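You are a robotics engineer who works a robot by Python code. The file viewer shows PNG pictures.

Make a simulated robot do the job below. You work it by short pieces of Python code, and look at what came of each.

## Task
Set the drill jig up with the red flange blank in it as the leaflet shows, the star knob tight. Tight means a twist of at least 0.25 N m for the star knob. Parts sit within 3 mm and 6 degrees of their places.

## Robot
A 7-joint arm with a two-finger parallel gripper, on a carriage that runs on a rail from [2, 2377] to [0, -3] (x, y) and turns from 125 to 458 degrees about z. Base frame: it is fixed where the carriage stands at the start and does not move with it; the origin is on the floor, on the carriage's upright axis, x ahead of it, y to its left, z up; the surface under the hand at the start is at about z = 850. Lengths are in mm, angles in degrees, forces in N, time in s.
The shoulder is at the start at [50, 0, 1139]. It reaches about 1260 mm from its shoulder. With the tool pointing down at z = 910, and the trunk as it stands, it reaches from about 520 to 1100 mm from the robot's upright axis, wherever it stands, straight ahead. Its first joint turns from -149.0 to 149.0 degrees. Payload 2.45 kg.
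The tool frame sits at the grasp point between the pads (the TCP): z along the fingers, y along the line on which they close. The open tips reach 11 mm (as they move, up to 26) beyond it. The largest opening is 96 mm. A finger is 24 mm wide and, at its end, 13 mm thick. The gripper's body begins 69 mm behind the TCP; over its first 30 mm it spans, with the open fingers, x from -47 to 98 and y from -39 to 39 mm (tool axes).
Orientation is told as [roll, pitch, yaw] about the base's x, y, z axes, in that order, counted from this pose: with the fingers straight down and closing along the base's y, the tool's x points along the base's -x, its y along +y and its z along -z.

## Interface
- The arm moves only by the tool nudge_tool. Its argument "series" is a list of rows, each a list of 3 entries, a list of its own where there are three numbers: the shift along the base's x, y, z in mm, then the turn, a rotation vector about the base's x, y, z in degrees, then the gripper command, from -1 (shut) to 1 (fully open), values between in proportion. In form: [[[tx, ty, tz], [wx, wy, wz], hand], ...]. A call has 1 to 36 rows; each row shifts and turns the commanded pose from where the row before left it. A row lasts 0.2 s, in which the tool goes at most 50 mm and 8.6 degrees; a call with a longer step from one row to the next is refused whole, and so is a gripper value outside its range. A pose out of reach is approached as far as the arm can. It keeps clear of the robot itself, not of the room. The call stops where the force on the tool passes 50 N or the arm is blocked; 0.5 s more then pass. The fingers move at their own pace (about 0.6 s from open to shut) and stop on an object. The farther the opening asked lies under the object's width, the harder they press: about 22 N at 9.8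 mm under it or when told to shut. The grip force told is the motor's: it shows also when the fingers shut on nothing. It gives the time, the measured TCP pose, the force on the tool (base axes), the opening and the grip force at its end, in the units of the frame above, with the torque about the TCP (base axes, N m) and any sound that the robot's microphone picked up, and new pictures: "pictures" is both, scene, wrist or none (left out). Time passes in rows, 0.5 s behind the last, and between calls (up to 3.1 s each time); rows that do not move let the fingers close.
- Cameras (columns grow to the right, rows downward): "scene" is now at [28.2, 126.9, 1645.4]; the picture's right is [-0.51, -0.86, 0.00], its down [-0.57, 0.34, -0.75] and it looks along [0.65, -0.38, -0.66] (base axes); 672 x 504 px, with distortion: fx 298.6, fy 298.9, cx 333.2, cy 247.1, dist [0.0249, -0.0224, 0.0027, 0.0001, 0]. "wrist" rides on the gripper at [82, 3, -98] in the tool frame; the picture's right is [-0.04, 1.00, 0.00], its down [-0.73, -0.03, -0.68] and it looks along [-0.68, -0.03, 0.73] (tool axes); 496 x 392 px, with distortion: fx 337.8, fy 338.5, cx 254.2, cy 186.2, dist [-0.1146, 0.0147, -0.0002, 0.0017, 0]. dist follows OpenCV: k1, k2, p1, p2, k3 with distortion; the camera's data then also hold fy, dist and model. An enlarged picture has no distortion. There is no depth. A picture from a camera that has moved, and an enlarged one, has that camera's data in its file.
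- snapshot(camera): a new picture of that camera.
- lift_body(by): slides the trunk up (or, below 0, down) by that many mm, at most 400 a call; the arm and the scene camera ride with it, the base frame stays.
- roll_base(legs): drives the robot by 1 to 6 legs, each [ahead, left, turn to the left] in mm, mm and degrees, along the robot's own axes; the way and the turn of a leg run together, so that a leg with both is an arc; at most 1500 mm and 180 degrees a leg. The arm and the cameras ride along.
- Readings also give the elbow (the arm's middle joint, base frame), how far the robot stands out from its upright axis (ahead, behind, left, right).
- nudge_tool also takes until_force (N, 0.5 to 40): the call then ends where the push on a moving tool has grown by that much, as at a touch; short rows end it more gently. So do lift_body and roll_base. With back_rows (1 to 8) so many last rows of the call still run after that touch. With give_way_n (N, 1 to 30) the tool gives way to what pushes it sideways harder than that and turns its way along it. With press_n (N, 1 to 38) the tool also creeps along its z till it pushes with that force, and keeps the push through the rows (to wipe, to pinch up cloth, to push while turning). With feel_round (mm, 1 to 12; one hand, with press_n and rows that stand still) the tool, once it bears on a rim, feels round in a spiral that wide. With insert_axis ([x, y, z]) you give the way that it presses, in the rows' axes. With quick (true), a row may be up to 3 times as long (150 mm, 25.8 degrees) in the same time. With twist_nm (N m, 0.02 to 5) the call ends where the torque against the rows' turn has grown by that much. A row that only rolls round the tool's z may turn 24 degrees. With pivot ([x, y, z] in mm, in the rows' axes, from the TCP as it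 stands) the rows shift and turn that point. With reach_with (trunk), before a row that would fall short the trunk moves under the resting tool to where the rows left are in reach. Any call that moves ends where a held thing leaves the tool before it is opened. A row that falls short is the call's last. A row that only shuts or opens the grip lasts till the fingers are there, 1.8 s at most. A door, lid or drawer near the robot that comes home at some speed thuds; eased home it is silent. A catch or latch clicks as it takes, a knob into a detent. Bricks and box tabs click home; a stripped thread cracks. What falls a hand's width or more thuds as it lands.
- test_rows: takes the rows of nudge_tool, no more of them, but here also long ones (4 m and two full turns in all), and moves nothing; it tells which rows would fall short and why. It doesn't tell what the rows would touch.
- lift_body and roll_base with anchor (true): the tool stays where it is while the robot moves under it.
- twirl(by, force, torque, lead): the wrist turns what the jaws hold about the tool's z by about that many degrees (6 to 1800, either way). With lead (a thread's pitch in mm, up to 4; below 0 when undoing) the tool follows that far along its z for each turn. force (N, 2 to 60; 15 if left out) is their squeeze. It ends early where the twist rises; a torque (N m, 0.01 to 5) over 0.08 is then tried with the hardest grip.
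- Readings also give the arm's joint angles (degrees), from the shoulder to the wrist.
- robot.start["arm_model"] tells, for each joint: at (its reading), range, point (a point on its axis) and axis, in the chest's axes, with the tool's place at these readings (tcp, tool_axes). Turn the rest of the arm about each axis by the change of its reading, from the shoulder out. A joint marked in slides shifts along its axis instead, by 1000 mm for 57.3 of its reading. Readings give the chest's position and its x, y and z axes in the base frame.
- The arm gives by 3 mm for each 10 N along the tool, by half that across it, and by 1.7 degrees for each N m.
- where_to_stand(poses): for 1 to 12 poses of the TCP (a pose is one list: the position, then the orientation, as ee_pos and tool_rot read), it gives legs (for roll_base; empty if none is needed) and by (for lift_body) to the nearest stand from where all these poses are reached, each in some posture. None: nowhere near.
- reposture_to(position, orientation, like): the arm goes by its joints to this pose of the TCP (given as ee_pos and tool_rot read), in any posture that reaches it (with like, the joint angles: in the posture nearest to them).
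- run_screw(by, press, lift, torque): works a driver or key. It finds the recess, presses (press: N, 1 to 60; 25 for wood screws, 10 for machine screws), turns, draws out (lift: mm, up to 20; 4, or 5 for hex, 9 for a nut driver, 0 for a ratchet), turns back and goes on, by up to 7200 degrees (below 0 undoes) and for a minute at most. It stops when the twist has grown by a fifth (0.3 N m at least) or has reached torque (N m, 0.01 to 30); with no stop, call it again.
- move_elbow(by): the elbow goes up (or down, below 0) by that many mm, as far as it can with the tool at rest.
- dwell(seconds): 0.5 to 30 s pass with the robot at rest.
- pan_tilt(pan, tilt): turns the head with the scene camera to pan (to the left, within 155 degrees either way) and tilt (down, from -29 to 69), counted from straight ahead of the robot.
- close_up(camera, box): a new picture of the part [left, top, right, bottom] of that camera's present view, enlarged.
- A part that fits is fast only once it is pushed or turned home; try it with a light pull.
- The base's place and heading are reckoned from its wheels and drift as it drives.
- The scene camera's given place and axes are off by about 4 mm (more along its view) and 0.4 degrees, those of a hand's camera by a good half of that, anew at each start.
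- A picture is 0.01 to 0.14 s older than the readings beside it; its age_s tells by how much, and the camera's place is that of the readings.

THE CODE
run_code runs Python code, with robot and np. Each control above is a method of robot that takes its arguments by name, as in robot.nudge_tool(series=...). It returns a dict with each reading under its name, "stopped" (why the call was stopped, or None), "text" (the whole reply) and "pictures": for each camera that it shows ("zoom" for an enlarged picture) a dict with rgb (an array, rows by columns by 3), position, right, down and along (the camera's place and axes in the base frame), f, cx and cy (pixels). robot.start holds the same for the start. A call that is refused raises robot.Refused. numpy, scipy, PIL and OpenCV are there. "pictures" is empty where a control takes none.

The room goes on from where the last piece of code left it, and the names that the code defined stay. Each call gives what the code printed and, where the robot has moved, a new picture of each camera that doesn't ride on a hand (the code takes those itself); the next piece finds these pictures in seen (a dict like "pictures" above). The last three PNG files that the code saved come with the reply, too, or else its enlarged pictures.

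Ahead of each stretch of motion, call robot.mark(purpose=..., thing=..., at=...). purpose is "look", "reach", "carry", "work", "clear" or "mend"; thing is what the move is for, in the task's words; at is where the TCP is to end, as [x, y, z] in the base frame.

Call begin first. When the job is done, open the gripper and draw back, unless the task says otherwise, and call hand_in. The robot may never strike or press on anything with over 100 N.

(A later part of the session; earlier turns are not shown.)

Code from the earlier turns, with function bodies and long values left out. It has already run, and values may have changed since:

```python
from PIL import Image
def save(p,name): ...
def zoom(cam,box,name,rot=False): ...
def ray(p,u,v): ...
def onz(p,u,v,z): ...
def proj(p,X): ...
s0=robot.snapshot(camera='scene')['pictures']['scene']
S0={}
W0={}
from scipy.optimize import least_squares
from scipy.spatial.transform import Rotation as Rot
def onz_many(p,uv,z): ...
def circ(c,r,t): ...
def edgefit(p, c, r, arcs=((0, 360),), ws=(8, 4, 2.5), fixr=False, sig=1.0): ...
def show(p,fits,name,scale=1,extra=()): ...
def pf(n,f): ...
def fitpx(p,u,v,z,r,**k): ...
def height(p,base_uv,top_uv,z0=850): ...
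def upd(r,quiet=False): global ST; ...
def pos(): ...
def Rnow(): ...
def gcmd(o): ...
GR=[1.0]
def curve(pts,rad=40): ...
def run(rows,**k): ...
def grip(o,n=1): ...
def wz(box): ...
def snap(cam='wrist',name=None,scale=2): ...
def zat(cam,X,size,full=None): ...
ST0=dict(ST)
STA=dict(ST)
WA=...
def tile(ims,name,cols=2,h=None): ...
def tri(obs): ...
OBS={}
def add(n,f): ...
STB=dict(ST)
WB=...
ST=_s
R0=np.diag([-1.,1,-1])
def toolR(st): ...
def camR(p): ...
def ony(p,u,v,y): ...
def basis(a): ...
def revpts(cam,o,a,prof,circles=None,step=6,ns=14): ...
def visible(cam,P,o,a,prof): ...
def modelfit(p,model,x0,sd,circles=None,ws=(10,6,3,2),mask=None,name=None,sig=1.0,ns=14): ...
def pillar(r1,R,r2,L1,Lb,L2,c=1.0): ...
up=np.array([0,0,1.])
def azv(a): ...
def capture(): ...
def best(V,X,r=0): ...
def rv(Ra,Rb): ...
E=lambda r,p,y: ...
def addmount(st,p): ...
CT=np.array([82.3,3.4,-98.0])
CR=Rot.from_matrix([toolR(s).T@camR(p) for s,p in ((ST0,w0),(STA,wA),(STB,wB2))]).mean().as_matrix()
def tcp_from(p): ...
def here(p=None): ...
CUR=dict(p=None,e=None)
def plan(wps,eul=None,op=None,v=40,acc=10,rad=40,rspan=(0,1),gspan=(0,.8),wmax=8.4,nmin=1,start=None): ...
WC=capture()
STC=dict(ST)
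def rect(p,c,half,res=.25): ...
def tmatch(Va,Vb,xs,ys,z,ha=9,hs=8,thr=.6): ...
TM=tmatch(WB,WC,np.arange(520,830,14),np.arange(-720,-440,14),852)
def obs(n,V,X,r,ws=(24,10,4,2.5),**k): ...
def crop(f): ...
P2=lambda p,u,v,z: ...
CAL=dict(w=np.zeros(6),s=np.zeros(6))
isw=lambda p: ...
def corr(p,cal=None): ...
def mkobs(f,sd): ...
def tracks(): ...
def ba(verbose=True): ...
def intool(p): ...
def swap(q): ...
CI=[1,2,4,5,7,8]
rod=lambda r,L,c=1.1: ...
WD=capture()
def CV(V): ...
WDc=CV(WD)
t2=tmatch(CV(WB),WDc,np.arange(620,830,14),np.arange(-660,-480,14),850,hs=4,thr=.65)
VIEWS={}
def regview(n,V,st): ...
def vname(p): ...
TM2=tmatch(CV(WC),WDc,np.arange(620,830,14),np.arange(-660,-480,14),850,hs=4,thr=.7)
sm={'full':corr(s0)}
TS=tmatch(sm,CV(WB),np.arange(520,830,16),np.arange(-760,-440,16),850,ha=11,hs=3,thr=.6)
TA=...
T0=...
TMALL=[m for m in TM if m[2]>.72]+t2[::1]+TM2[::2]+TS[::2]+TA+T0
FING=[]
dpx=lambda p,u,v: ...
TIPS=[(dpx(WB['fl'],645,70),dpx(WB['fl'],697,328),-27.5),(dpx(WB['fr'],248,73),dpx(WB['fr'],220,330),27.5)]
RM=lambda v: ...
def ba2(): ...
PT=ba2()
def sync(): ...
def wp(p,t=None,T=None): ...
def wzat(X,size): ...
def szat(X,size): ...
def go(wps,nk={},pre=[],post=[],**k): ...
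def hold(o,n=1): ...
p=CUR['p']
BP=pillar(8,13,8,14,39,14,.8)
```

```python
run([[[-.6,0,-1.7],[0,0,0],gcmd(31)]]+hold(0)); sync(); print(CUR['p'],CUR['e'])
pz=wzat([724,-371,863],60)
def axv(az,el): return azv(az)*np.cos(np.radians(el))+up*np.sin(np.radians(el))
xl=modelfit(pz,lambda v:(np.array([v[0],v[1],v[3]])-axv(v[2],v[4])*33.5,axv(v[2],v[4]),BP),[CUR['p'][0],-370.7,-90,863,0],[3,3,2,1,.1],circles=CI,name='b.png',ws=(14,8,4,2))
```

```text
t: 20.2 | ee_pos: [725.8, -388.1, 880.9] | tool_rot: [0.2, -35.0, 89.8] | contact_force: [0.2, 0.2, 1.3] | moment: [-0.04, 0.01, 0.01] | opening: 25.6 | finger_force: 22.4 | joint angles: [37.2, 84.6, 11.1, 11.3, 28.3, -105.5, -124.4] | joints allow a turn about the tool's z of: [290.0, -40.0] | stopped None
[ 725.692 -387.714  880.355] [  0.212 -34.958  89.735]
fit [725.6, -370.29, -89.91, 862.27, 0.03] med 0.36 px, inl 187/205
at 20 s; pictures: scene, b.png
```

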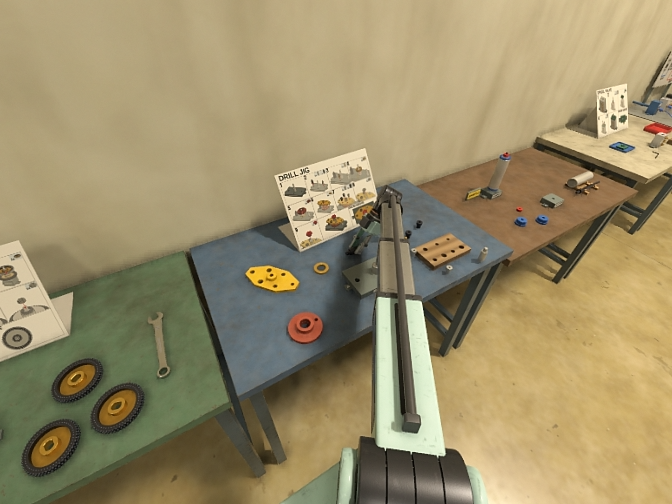

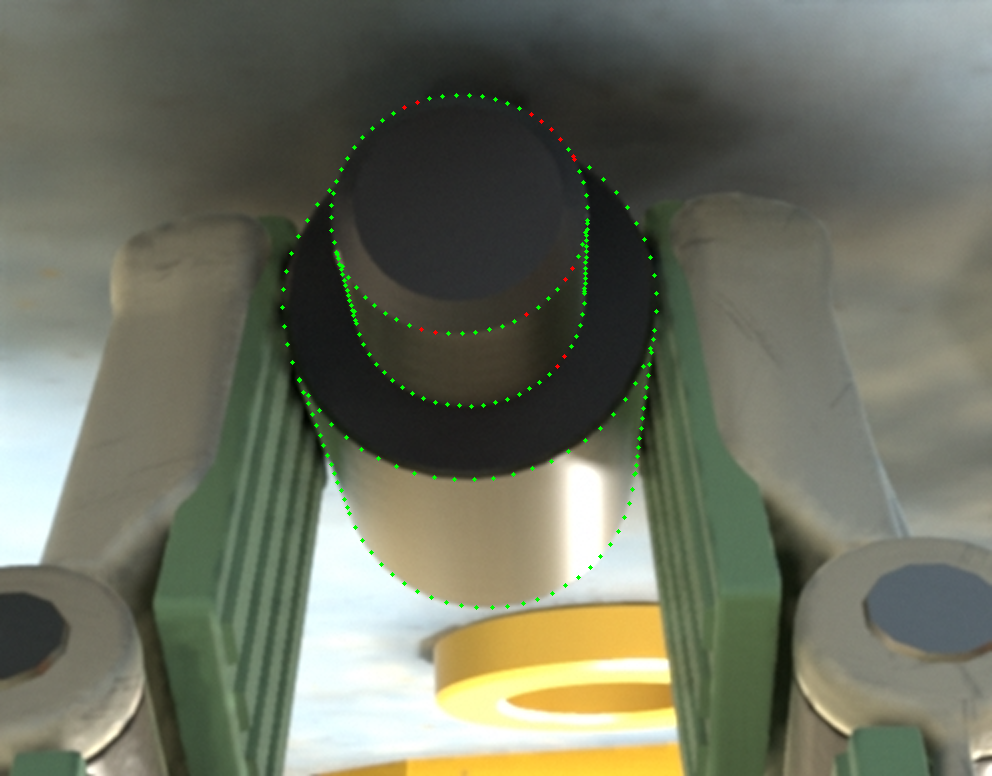

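```python
def grasped(o,a): return CUR['T'].T@(np.array(o)-CUR['p']),CUR['T'].T@np.array(a)
ho,ha=grasped(np.array([xl[0],xl[1],xl[3]])-axv(xl[2],xl[4])*33.5,axv(xl[2],xl[4])); print(ho,ha)
pb=corr(S0['base2']); f=edgefit(pb,(584.6,-292.5,871.05),8.2,ws=(6,3,2)); pf('L',f); PT['holeL']=f['c']
JC=(PT['holeL']+PT['holeR'])/2; print(JC)
Tf=E(0,55,90).as_matrix()@R0; print(Tf@ha)
g=np.r_[PT['holeL'][:2],872+12]-Tf@ho; print(g)
robot.mark(purpose='carry',thing='black pillar',at=(g-[0,0,26]).tolist())
p=CUR['p']
go([p+[0,15,85],g+[0,0,28],g],eul=[0,55,90],v=30,acc=6,rad=[45,30],rspan=(.06,.92))
show(CUR['full'],[],'a.png',2)
z=szat(np.r_[PT['holeL'][:2],895],110); save(z,'b.png')
```

```text
[-31.364   0.215  44.012] [ 0.819 -0.004 -0.573]
L [584.93, -292.5, 871.05] r 8.20 rms 0.07 n 90/90
[ 584.773 -372.721  871.028]
[ 0.004 -0.     1.   ]
[ 585.142 -274.433  934.936]
rows 18
t: 24.2 | ee_pos: [584.0, -274.6, 935.0] | tool_rot: [-0.2, 54.8, 90.2] | contact_force: [0.7, 0.3, -2.6] | moment: [-0.01, -0.01, 0.01] | opening: 25.6 | finger_force: 21.7 | joint angles: [10.3, 81.7, 2.4, 2.6, -55.8, -76.5, -89.1] | joints allow a turn about the tool's z of: [260.0, -80.0] | stopped None
  at [584.59, -274.38, 935.03] [-0.14, 54.9, 90.2] err [-0.56, 0.06, 0.09] cam-ee [1.5, 0.6, 0.1]
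at 24 s; pictures: scene, a.png, b.png
```

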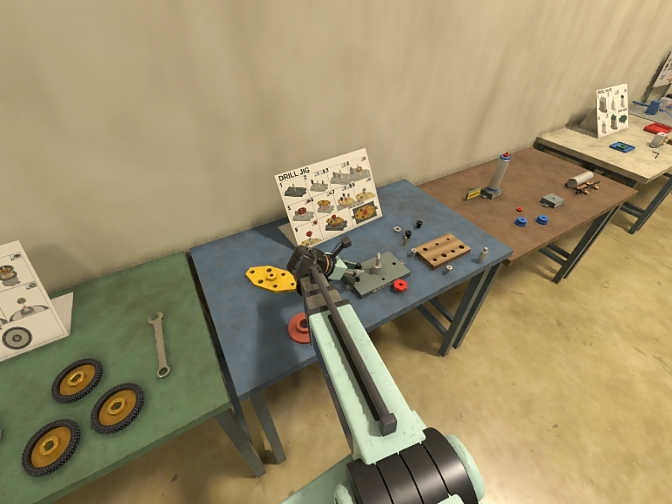

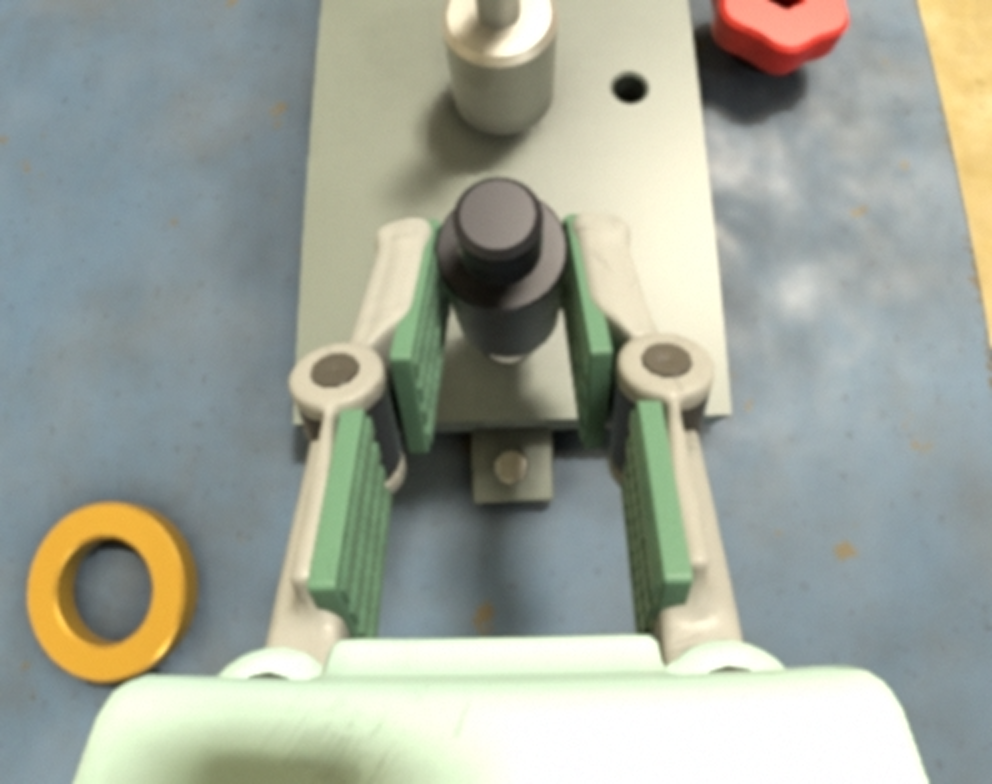

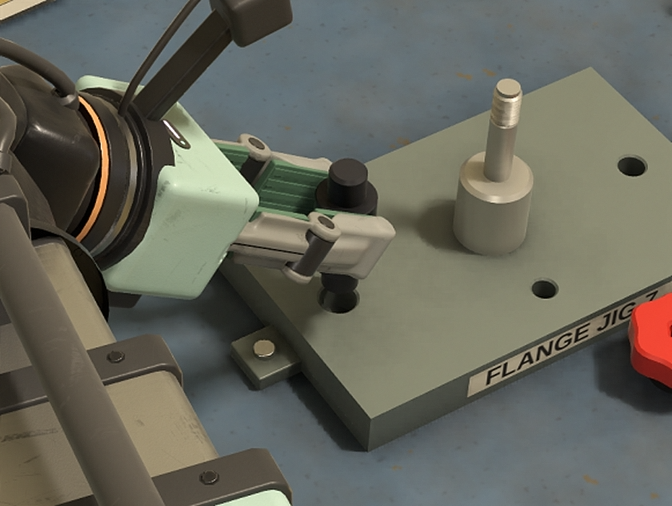

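```python
def localize(pairs,sp=.6,sr=.12):
    t0,T0=CUR['p'].copy(),CUR['T'].copy(); c=CAL['w']; ct=CT+CR@c[:3]; cr=CR@RM(c[3:])
    D=[(mkobs(f,1)['d'],np.array(X,float)) for f,X in pairs]
    def res(x):
        t=t0+x[:3];T=RM(x[3:])@T0;o=t+T@ct;r=[]
        for d,X in D:
            d=T@cr@d; v=X-o; r.append((v-d*(v@d))/.15)
        return np.r_[np.concatenate(r),x[:3]/sp,x[3:]/sr]
    s=least_squares(res,np.zeros(6),loss='soft_l1',f_scale=2);x=s.x
    CUR['p']=t0+x[:3];CUR['T']=RM(x[3:])@T0;CUR['e']=Rot.from_matrix(CUR['T']@R0).as_euler('xyz',degrees=True)
    print('localized',np.round(CUR['p'],2).tolist(),np.round(CUR['e'],2).tolist(),'shift',np.round(x,2).tolist(),'res',np.round(np.linalg.norm(s.fun[:-6].reshape(-1,3),axis=1)*.15,2).tolist())
def postm(v): return np.array([v[0],v[1],872]),up,[(0,v[2]),(v[3],v[2]),(v[3]+v[4],v[2]-v[4]),(v[3]+v[4],v[5]),(v[6]-1.2,v[5]),(v[6],v[5]-1.2)]
ps=szat([584.8,-372.7,910],95)
xpost=modelfit(ps,postm,[584.77,-372.7,16,33,2,6,88],[.1,.1,1,5,.3,1,5],name='a.png',circles=[0,1,3,4,5])
SH=[]
f1=edgefit(wzat(PT['holeP'],20),PT['holeP'],5.2,ws=(20,8,3));pf('P',f1)
pz=wzat([584.8,-372.7,890],55); xq=modelfit(pz,postm,xpost,[2,2,.05,.5,.05,.05,.05],circles=[0,1,3],name='b.png')
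f3=edgefit(wzat(PT['ringh'],45),PT['ringh'],16.3,ws=(10,5,3));pf('ring',f3)
localize([(f1,PT['holeP']),(dict(p=pz,c=np.r_[xq[:2],890]),np.r_[JC[:2],890])])
o=CUR['p']+CUR['T']@ho; print('tip predicted',o,CUR['T']@ha)
def tiltm(prof,s0=0): return lambda v:(np.array(v[:3])-s0*np.array([v[3],v[4],57.3])/57.3,np.array([v[3],v[4],57.3]),prof)
xl2=modelfit(wzat(o+[0,0,33],50),tiltm(BP),[*o,0,0],[2,2,1,.5,.5],circles=CI,name='c.png')
print('hole',PT['holeL'])
```

```text
fit [584.86, -372.58, 15.98, 33.36, 2.28, 6.0, 86.93] med 0.24 px, inl 252/273
P [545.13, -373.22, 871.09] r 5.22 rms 0.01 n 90/90
fit [585.35, -373.58, 16.02, 33.15, 2.31, 5.93, 86.93] med 0.27 px, inl 104/114
ring [712.77, -218.86, 856.94] r 16.45 rms 0.04 n 90/90
localized [584.08, -274.0, 934.66] [-0.08, 54.88, 90.25] shift [-0.51, 0.37, -0.37, 0.02, 0.04, -0.0] res [0.09, 0.12]
tip predicted [ 584.004 -291.956  883.688] [ 0.003 -0.002  1.   ]
fit [584.11, -292.21, 883.19, 0.1, -0.1] med 0.25 px, inl 176/191
hole [ 584.927 -292.496  871.05 ]
at 24 s; pictures: a.png, b.png, c.png
```

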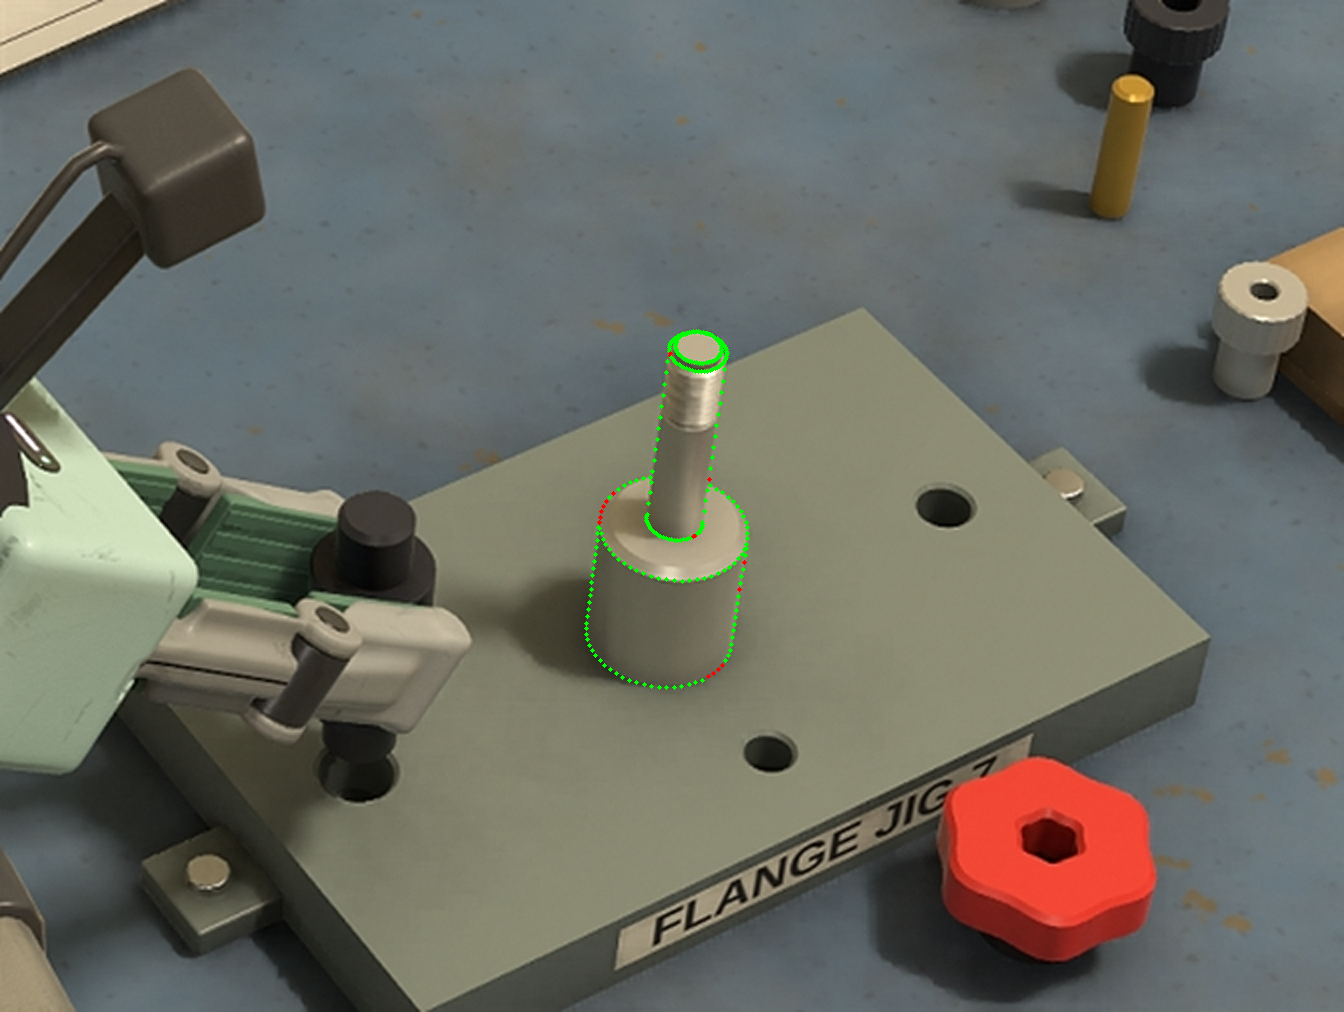

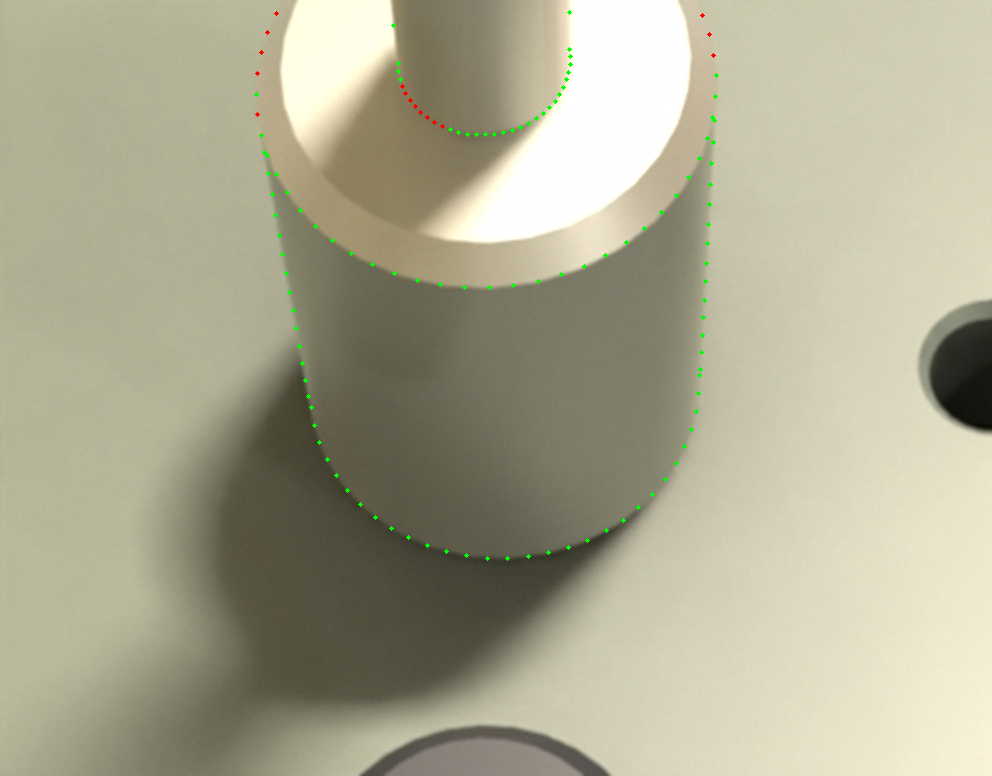

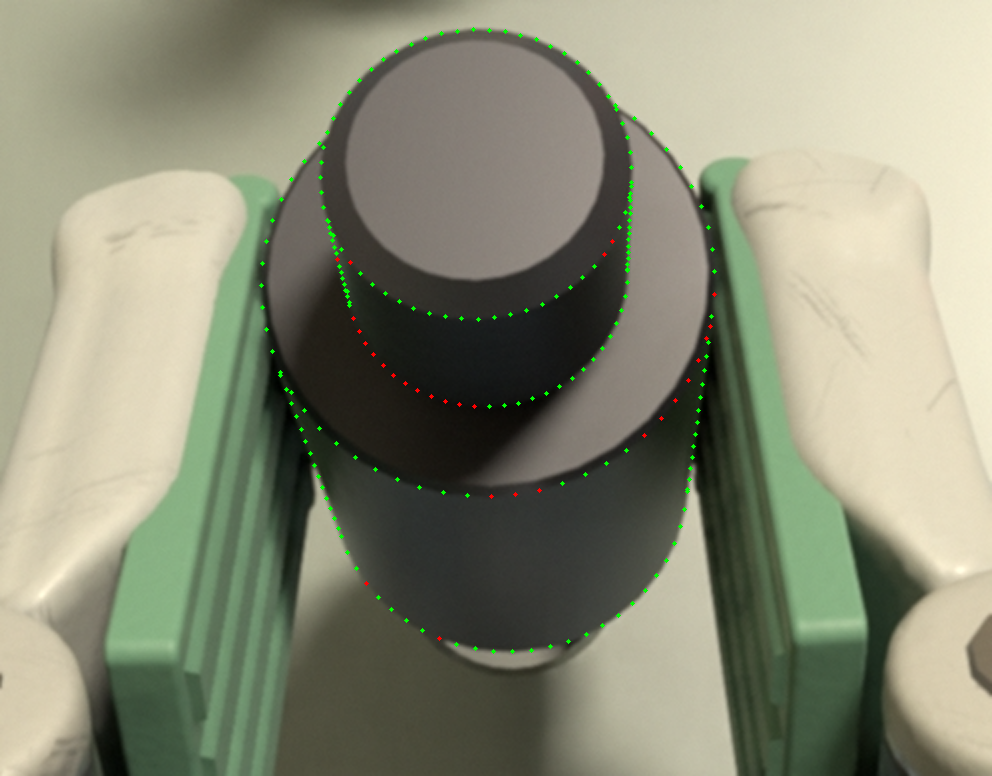

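```python
def insert(dxy,down,first=5,force=8,step=4.5,rot=(0,0,0),last=3,**k):
    rows=[[[dxy[0]*.6,dxy[1]*.6,-first*.4],[r*.6 for r in rot],GR[0]],[[dxy[0]*.4,dxy[1]*.4,-first*.6],[r*.4 for r in rot],GR[0]]]
    rem=down-first-last; n=max(1,int(np.ceil(rem/step)))
    rows+=[[[0,0,-rem/n],[0,0,0],GR[0]]]*n+[[[0,0,-last/2],[0,0,0],GR[0]]]*2
    rows=[[[float(a) for a in r[0]],[float(a) for a in r[1]],r[2]] for r in rows]
    p0=CUR['p'].copy(); r=run(rows,until_force=force,**k); sync(); print('  at',np.round(CUR['p'],2).tolist(),np.round(CUR['e'],2).tolist(),'moved',np.round(CUR['p']-p0,2).tolist()); return r
robot.mark(purpose='carry',thing='black pillar',at=[584.9,-274.3,909.3])
insert([.8,-.33],27.3)
z=szat(np.r_[PT['holeL'][:2],895],90); save(z,'b.png')
```

```text
t: 26.2 | ee_pos: [584.4, -275.4, 908.8] | tool_rot: [-0.2, 54.8, 90.2] | contact_force: [0.1, -0.8, 0.9] | moment: [-0.08, 0.04, -0.02] | opening: 25.6 | finger_force: 21.7 | joint angles: [10.4, 79.0, 2.6, 2.7, -56.3, -75.0, -86.9] | joints allow a turn about the tool's z of: [260.0, -80.0] | stopped None
  at [584.6, -275.64, 908.96] [-0.17, 54.91, 90.16] moved [0.52, -1.64, -25.71]
at 26 s; pictures: scene, b.png
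```

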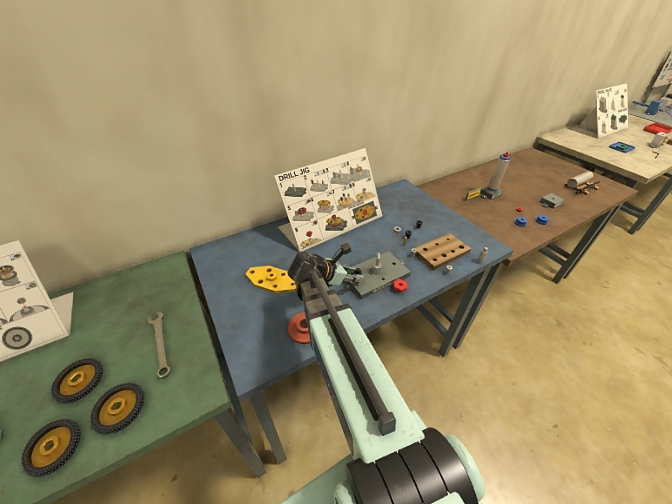

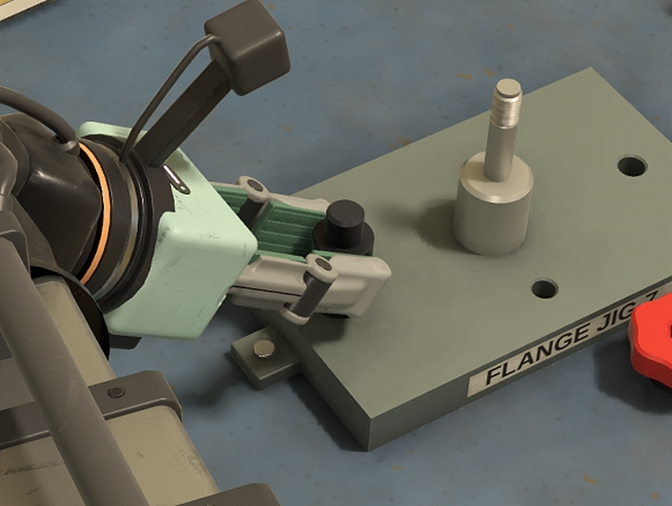

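```python
def pillar2(r,R,L1=14,Lb=39,c=1.3,cb=.6): return [(0,r-c),(c,r),(L1,r),(L1,R-cb),(L1+cb,R),(L1+Lb-cb,R),(L1+Lb,R-cb),(L1+Lb,r),(2*L1+Lb-c,r),(2*L1+Lb,r-c)]
BP=pillar2(8,13,14.5,38.6);SP=pillar2(6,11,14.5,38.6)
hl=PT['holeL']
x=modelfit(szat(np.r_[hl[:2],905],60),lambda v:(np.array([hl[0],hl[1],v[0]-14.5]),up,BP),[872],[3],circles=[5,7,8],ws=(6,3,2))
stand=lambda prof,z=850:(lambda v:(np.array([v[0],v[1],z]),up,prof))
xsp=modelfit(szat([447.6,-757.6,883],80),stand(SP),[447.8,-757.2],[3,3],circles=CI)
PIN=rod(5,40.3,1.2)
xpin=modelfit(szat([662,-571.5,870],60),stand(PIN),[662.3,-571.2],[3,3],circles=[1,2,3],ws=(6,3,2))
bush=lambda r,R,L,H,c=.6:[(0,r-1.2),(1.2,r),(L,r),(L,R-c),(L+c,R),(H-c,R),(H,R-c)]
ims=[]
for n,X,r,R in(('bb2',PT['bb2h'],9,12.5),('sb1',PT['sb1h'],7,10.5),('sb2',(466,-606),7,10.5)):
    x=modelfit(szat([X[0],X[1],865],50),lambda v:(np.array([v[0],v[1],850]),up,bush(*v[2:])),[X[0],X[1],r,R,17,30],[3,3,1,1,3,2],circles=[1,4,5],name='t.png'); ims.append(np.array(Image.open('t.png'))[250:750,420:920]); PT[n]=x
tile(ims,'a.png',3)
S0['knob']=szat([487,-405,865],70); S0['washer2']=szat([752,-606,855],60); S0['ring2']=szat([712,-220,855],70)
tile([S0['knob']['rgb'],S0['washer2']['rgb']],'b.png')
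import os; os.remove('t.png')
```

```text
fit [872.45] med 0.42 px, inl 138/180
fit [447.86, -756.12] med 0.21 px, inl 258/262
fit [662.44, -571.14] med 0.26 px, inl 140/157
fit [719.71, -696.86, 8.74, 12.37, 18.37, 30.4] med 0.03 px, inl 148/151
fit [597.29, -557.84, 7.07, 10.31, 17.73, 29.97] med 0.23 px, inl 151/154
fit [465.95, -605.46, 7.0, 10.31, 17.93, 30.08] med 0.19 px, inl 155/162
at 26 s; pictures: a.png, b.png
```

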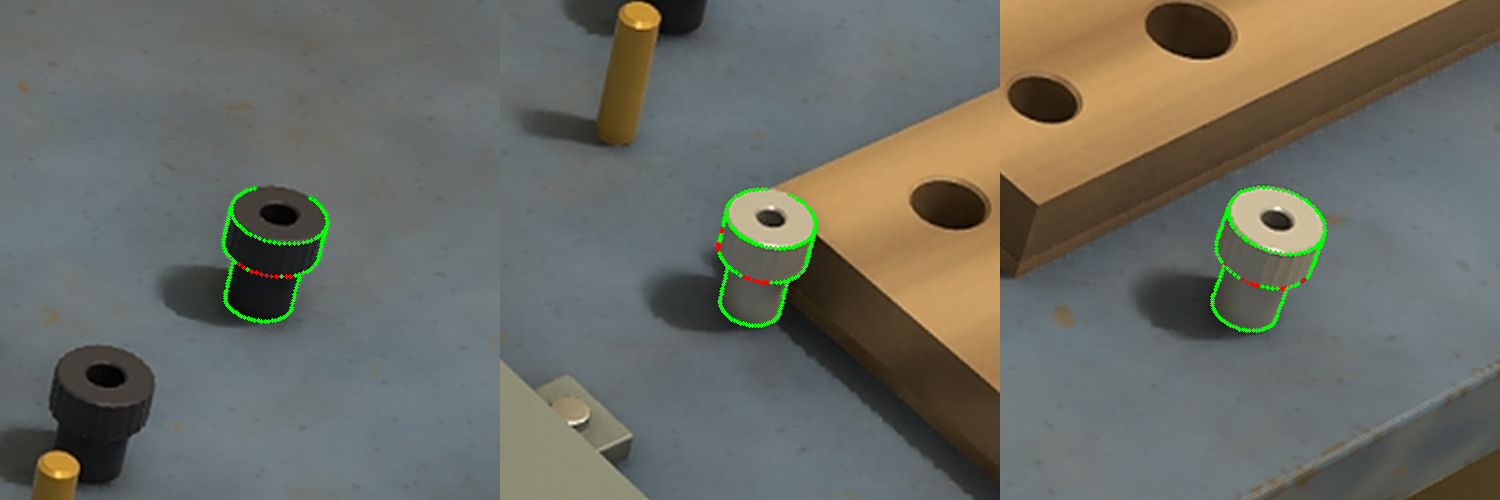

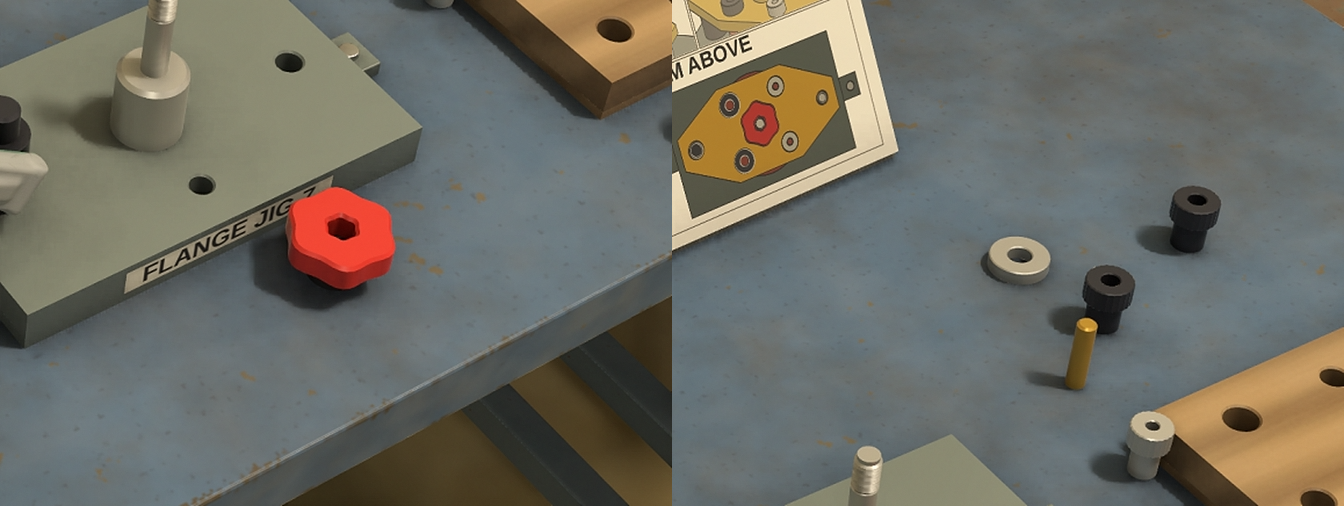

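```python
p=CUR['p'].copy()
robot.mark(purpose='clear',thing='black pillar',at=p.tolist())
grip(46)
robot.mark(purpose='reach',thing='silver pillar',at=[xsp[0],xsp[1],904])
go([p+[0,8,115],[xsp[0],xsp[1],1025],[xsp[0],xsp[1],975]],eul=0,op=46,v=42,acc=7,rad=[55,70],rspan=(.07,.85))
show(CUR['full'],[],'a.png',2)
x=modelfit(wzat([xsp[0],xsp[1],885],60),stand(SP),xsp,[3,3],circles=CI,name='b.png',ws=(14,8,4,2))
```

```text
t: 26.9 | ee_pos: [586.1, -275.1, 909.0] | tool_rot: [-0.2, 54.9, 90.2] | contact_force: [-0.6, -0.1, -0.4] | mean force: [0.04, -0.31, 1.35] | moment: [0.02, 0.02, -0.03] | opening: 46.1 | finger_force: 0.1 | joint angles: [10.4, 78.8, 2.6, 2.7, -56.5, -74.9, -86.6] | joints allow a turn about the tool's z of: [260.0, -80.0] | stopped None
rows 23
t: 32.0 | ee_pos: [447.6, -755.0, 974.6] | tool_rot: [-0.1, 0.1, -0.2] | contact_force: [0.3, -0.2, 0.2] | moment: [-0.03, -0.02, 0.02] | opening: 46.1 | finger_force: 0.0 | joint angles: [62.2, 93.5, 11.3, 11.4, -0.1, -93.5, -62.1] | joints allow a turn about the tool's z of: [230.0, -110.0] | stopped None
  at [447.86, -755.27, 974.44] [-0.15, 0.12, -0.15] err [-0.0, 0.84, -0.56] cam-ee [0.7, -0.7, -0.4]
fit [447.84, -755.08] med 0.32 px, inl 218/226
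at 32 s; pictures: scene, a.png, b.png
```

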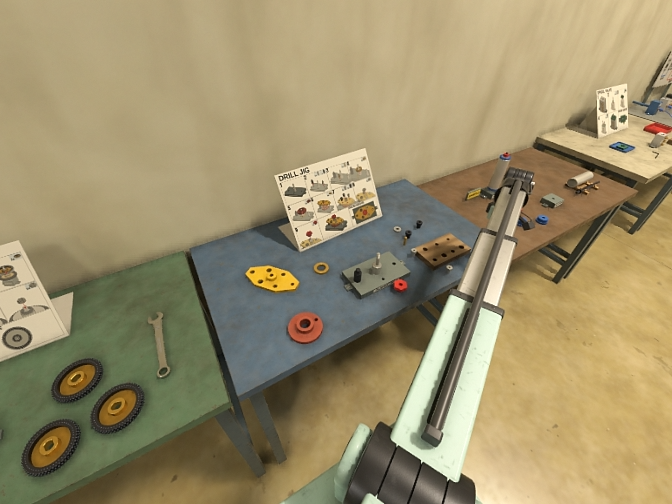

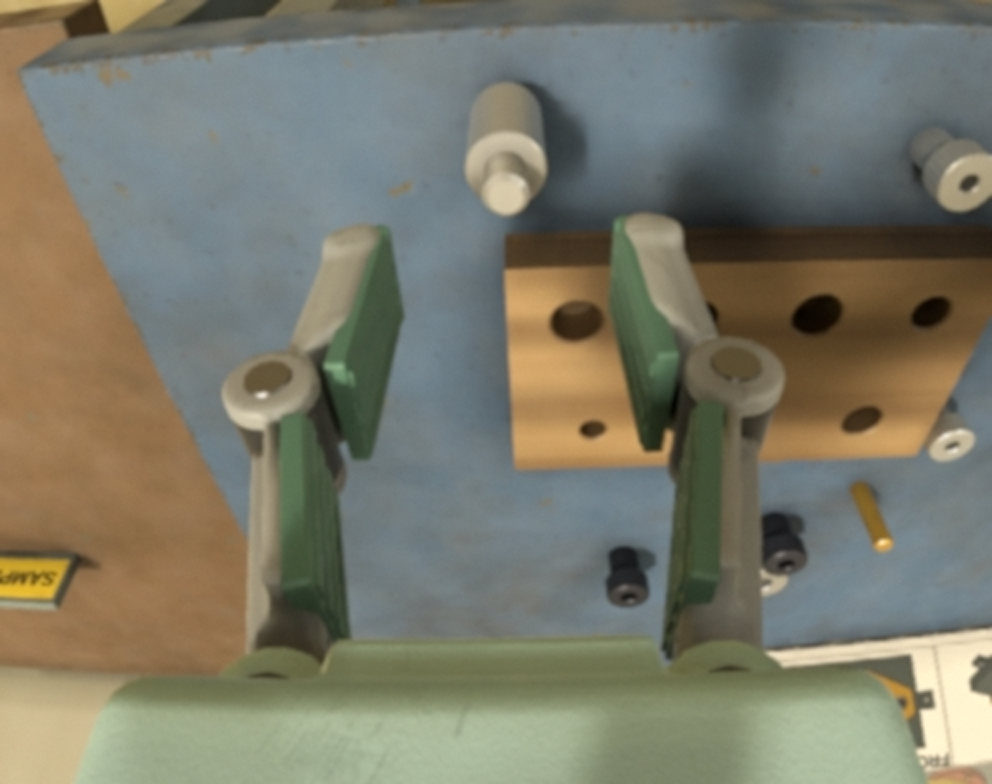

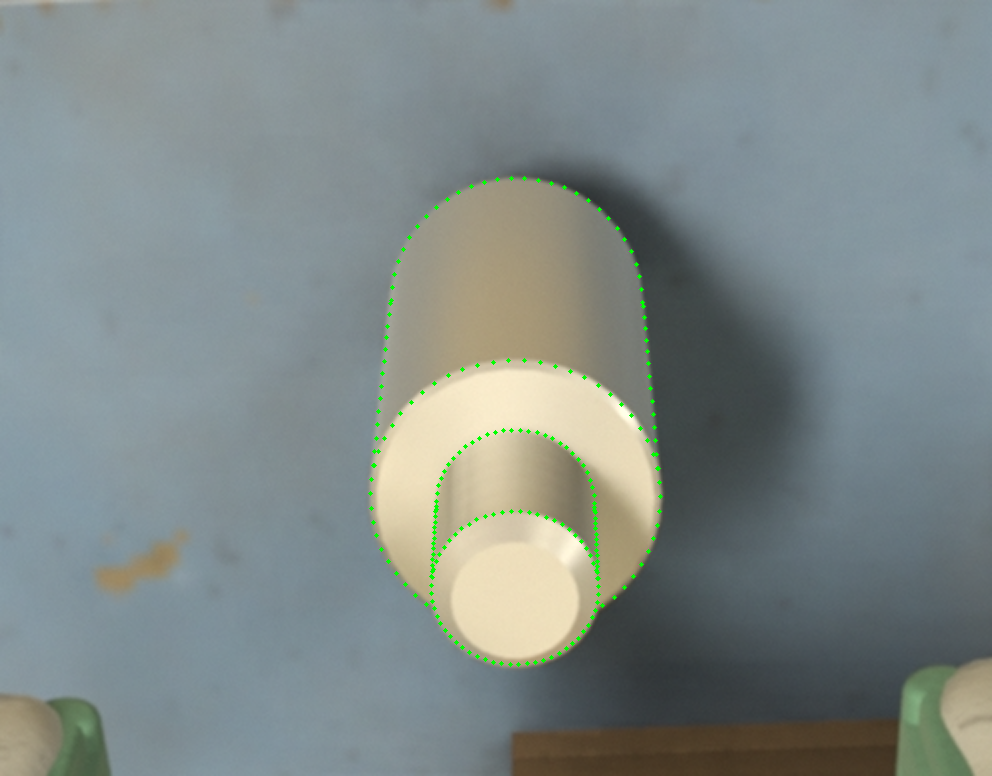

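```python
def descend(xy,z,eul,op=None,v=22):
    g=np.r_[xy[0],xy[1],z]; h=CUR['p'][2]-z
    return go([g+[0,0,h*.6],g],eul=eul,op=op,v=v,acc=7,rad=12,gspan=(0,.6))
robot.mark(purpose='reach',thing='silver pillar',at=[x[0],x[1],904])
descend(x,904,0,op=38)
x=modelfit(wzat([x[0],x[1],885],70),stand(SP),x[:2],[3,3],circles=CI,ws=(14,8,4,2),name='a.png')
d=x-CUR['p'][:2]; print(d)
if np.abs(d).max()<2:
    grip(0); sync()
    xh=modelfit(wzat([x[0],x[1],885],70),tiltm(SP),[x[0],x[1],850,0,0],[2,2,1,1,1],circles=CI,ws=(14,8,4,2),name='a.png')
    ho,ha=grasped(xh[:3],np.array([xh[3],xh[4],57.3])/57.3); print(ho,ha)
```

```text
rows 7
t: 33.9 | ee_pos: [449.2, -755.1, 903.6] | tool_rot: [-0.1, 0.1, -0.2] | contact_force: [0.0, -0.4, -0.3] | moment: [-0.03, 0.03, 0.01] | opening: 37.9 | finger_force: 0.0 | joint angles: [62.2, 88.7, 11.2, 11.3, -0.1, -88.7, -62.1] | joints allow a turn about the tool's z of: [230.0, -110.0] | stopped None
  at [448.7, -755.01, 903.02] [-0.13, 0.18, -0.14] err [0.86, 0.07, -0.98] cam-ee [-1.2, 0.2, -1.5]
fit [448.7, -755.14] med 0.46 px, inl 218/243
[ 0.002 -0.131]
t: 34.7 | ee_pos: [449.2, -755.1, 903.7] | tool_rot: [0.4, -0.1, -0.1] | contact_force: [0.9, 0.1, 0.1] | mean force: [-0.34, -0.05, -0.01] | moment: [-0.02, 0.01, 0.01] | opening: 21.8 | finger_force: 21.9 | joint angles: [62.3, 88.7, 11.3, 11.4, 0.3, -89.0, -62.2] | joints allow a turn about the tool's z of: [230.0, -110.0] | stopped None
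fit [448.56, -755.05, 851.09, -0.1, -0.01] med 0.27 px, inl 218/244
[ 0.742 -0.141 52.008] [ 0.     0.006 -1.   ]
at 35 s; pictures: scene, a.png
```

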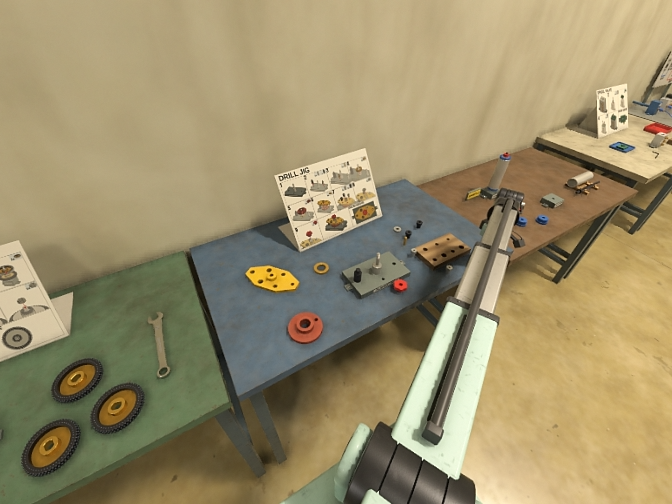

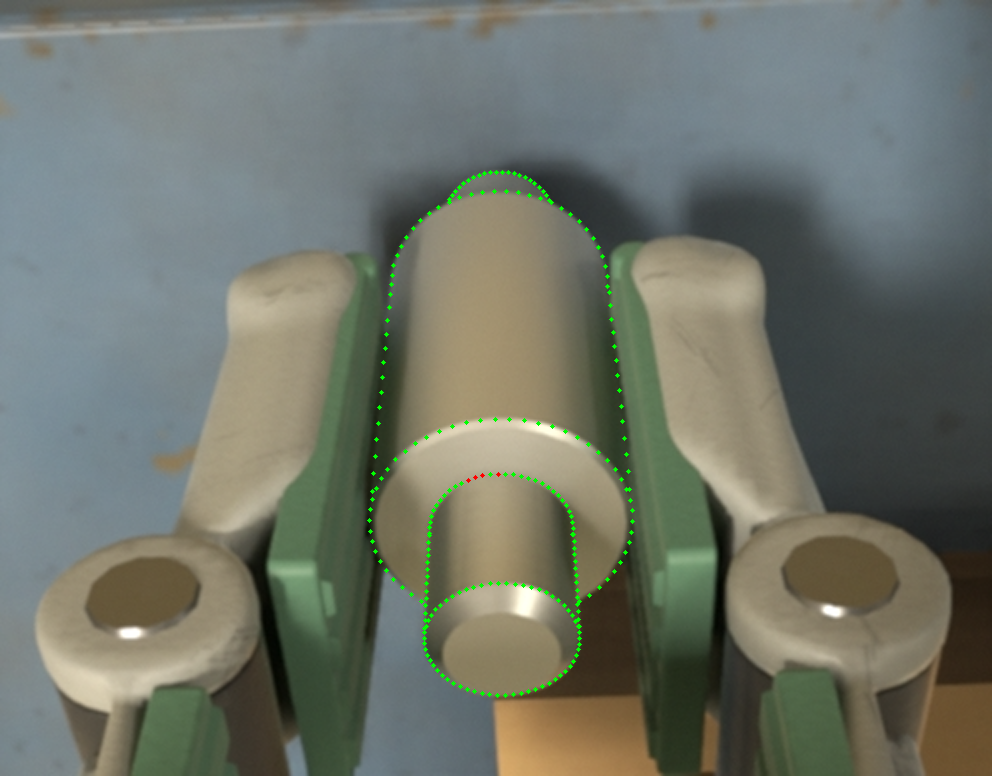

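```python
Ty=lambda y:E(0,0,y).as_matrix()@R0
hr=PT['holeR']; g=np.r_[hr[:2],872+24]-Ty(0)@ho; p=CUR['p'].copy()
robot.mark(purpose='carry',thing='silver pillar',at=(g-[0,0,38.5]).tolist())
go([p+[0,0,75],np.r_[g[:2],978],g],eul=0,v=40,acc=7,rad=[35,45])
show(CUR['full'],[],'a.png',2)
o=CUR['p']+CUR['T']@ho
xh=modelfit(wzat(o+[0,0,33],70),tiltm(SP),[*o,0,0],[2,2,1,1,1],circles=CI,ws=(14,8,4,2)); print(o)
f=edgefit(wzat(hr,25),hr,6.2,ws=(20,8,3));pf('R',f); show(f['p'],[f],'b.png');
```

```text
rows 16
t: 38.4 | ee_pos: [585.6, -452.1, 947.5] | tool_rot: [0.1, 0.1, 0.3] | contact_force: [0.0, -0.5, -2.3] | moment: [0.0, -0.01, 0.03] | opening: 21.8 | finger_force: 22.4 | joint angles: [40.2, 92.1, 6.8, 6.9, 0.0, -92.2, -40.5] | joints allow a turn about the tool's z of: [210.0, -130.0] | stopped None
  at [585.5, -451.81, 947.37] [0.07, 0.13, 0.24] err [0.14, 1.0, -0.64] cam-ee [-0.3, 0.7, -0.3]
fit [584.78, -451.82, 895.02, 0.23, 0.19] med 0.30 px, inl 205/241
[ 584.644 -451.894  895.365]
R [585.12, -452.83, 871.01] r 6.23 rms 0.01 n 90/90
at 38 s; pictures: scene, a.png, b.png
```

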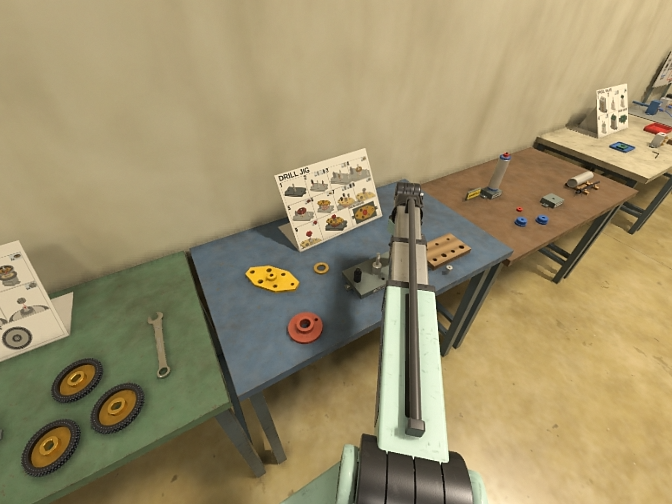

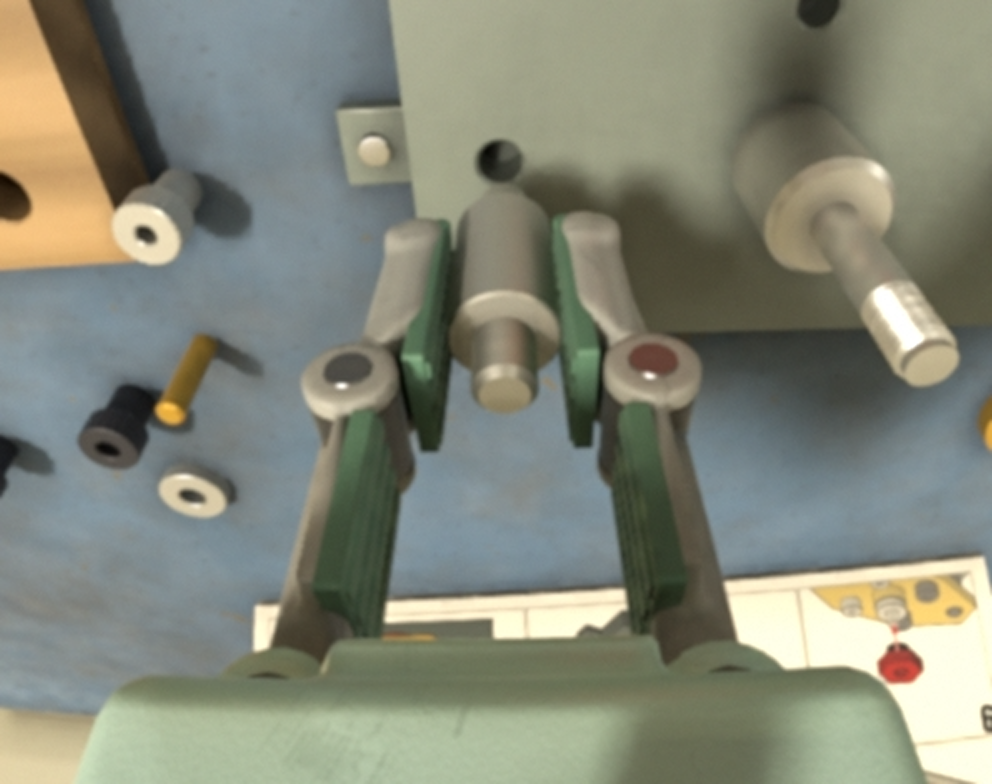

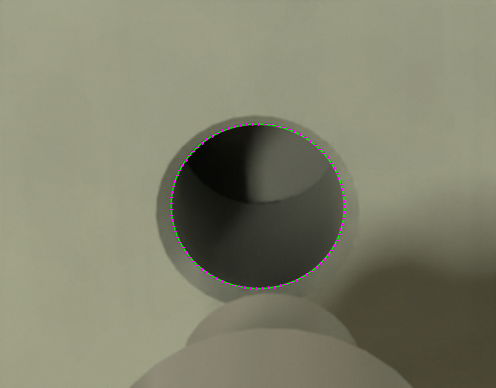

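```python
insert(f['c'][:2]-xh[:2],xh[2]-857.5+2.2,first=9,step=5)
o=CUR['p']+CUR['T']@ho
x=modelfit(wzat(o+[0,0,33],70),tiltm(SP),[*o,0,0],[2,2,1,1,1],circles=[4,5,7,8],ws=(8,4,2),name='a.png')
```

```text
t: 40.6 | ee_pos: [585.4, -452.6, 910.3] | tool_rot: [0.1, 0.0, 0.3] | contact_force: [-0.1, -0.5, 2.0] | moment: [0.03, -0.06, -0.01] | opening: 21.8 | finger_force: 21.6 | joint angles: [40.3, 89.0, 6.9, 7.0, 0.0, -89.1, -40.5] | joints allow a turn about the tool's z of: [210.0, -130.0] | stopped None
  at [585.36, -452.76, 910.18] [0.11, 0.03, 0.26] moved [-0.14, -0.95, -37.19]
fit [584.86, -452.8, 857.98, -0.09, 0.19] med 0.26 px, inl 189/223
at 41 s; pictures: scene, a.png
```

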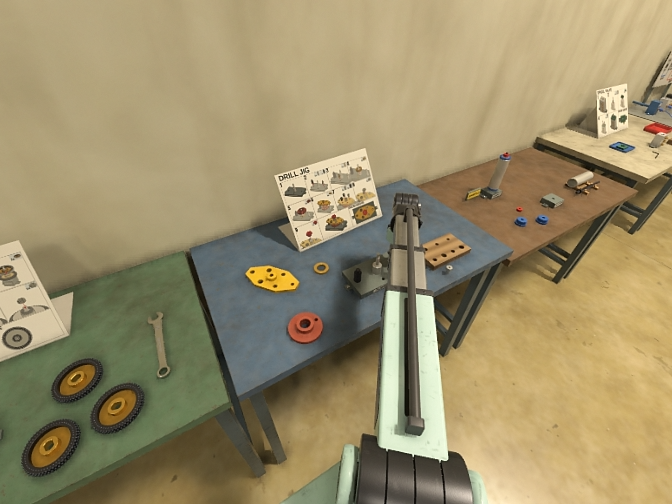

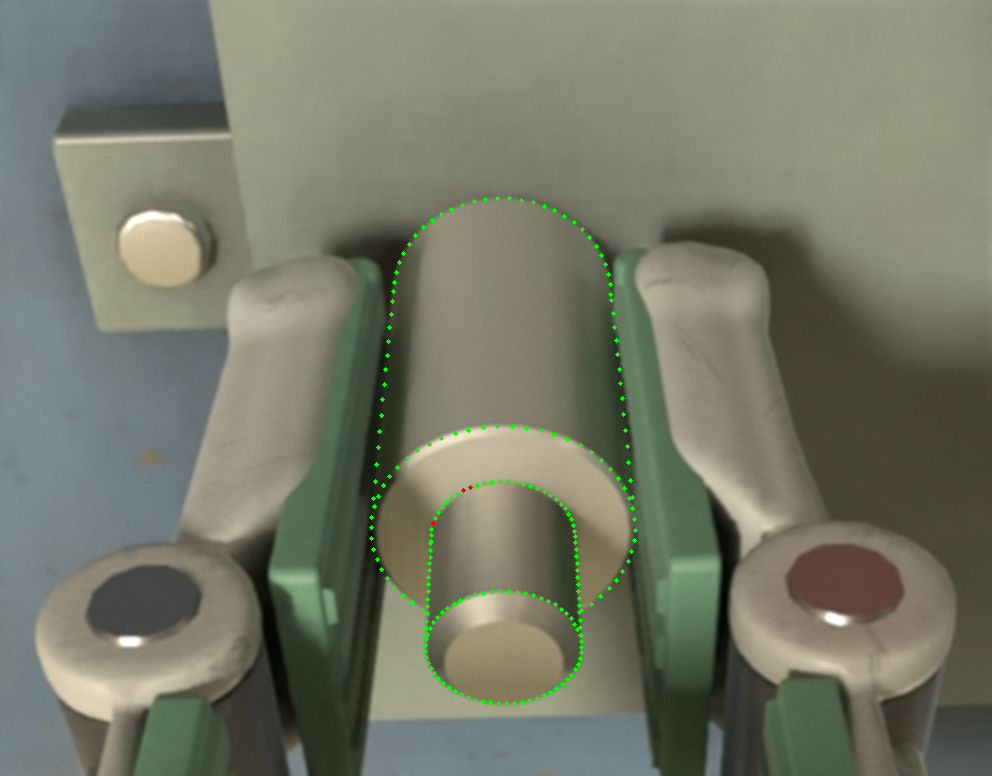

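```python
p=CUR['p'].copy()
robot.mark(purpose='clear',thing='silver pillar',at=p.tolist())
grip(38)
robot.mark(purpose='reach',thing='brass pin',at=[xpin[0],xpin[1],899])
go([p+[0,0,72],[xpin[0],xpin[1],975],[xpin[0],xpin[1],945]],eul=0,op=26,v=34,acc=7,rad=[26,35],gspan=(.35,.85))
show(CUR['full'],[],'a.png',2)
x=modelfit(wzat([xpin[0],xpin[1],870],45),stand(PIN),xpin,[3,3],circles=[1,2,3],name='b.png',ws=(14,8,4,2))
```

```text
t: 41.4 | ee_pos: [584.4, -453.2, 908.7] | tool_rot: [-0.2, 0.2, 0.1] | contact_force: [0.4, 0.5, 0.8] | mean force: [-0.11, -0.06, 0.87] | moment: [-0.01, -0.02, -0.01] | opening: 38.1 | finger_force: 0.1 | joint angles: [40.2, 88.9, 6.9, 7.0, -0.3, -88.9, -40.4] | joints allow a turn about the tool's z of: [210.0, -130.0] | stopped None
rows 12
t: 44.2 | ee_pos: [662.4, -571.5, 943.1] | tool_rot: [-0.3, -0.2, 0.3] | contact_force: [0.3, 0.7, -2.0] | moment: [0.02, 0.02, -0.01] | opening: 24.8 | finger_force: 0.1 | joint angles: [43.0, 91.5, 10.7, 10.8, -0.1, -91.1, -43.3] | joints allow a turn about the tool's z of: [210.0, -130.0] | stopped None
  at [662.5, -571.38, 942.91] [-0.29, -0.17, 0.25] err [0.06, -0.24, -2.09] cam-ee [0.2, 0.3, -0.5]
fit [662.12, -570.34] med 0.21 px, inl 164/166
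at 44 s; pictures: scene, a.png, b.png
```

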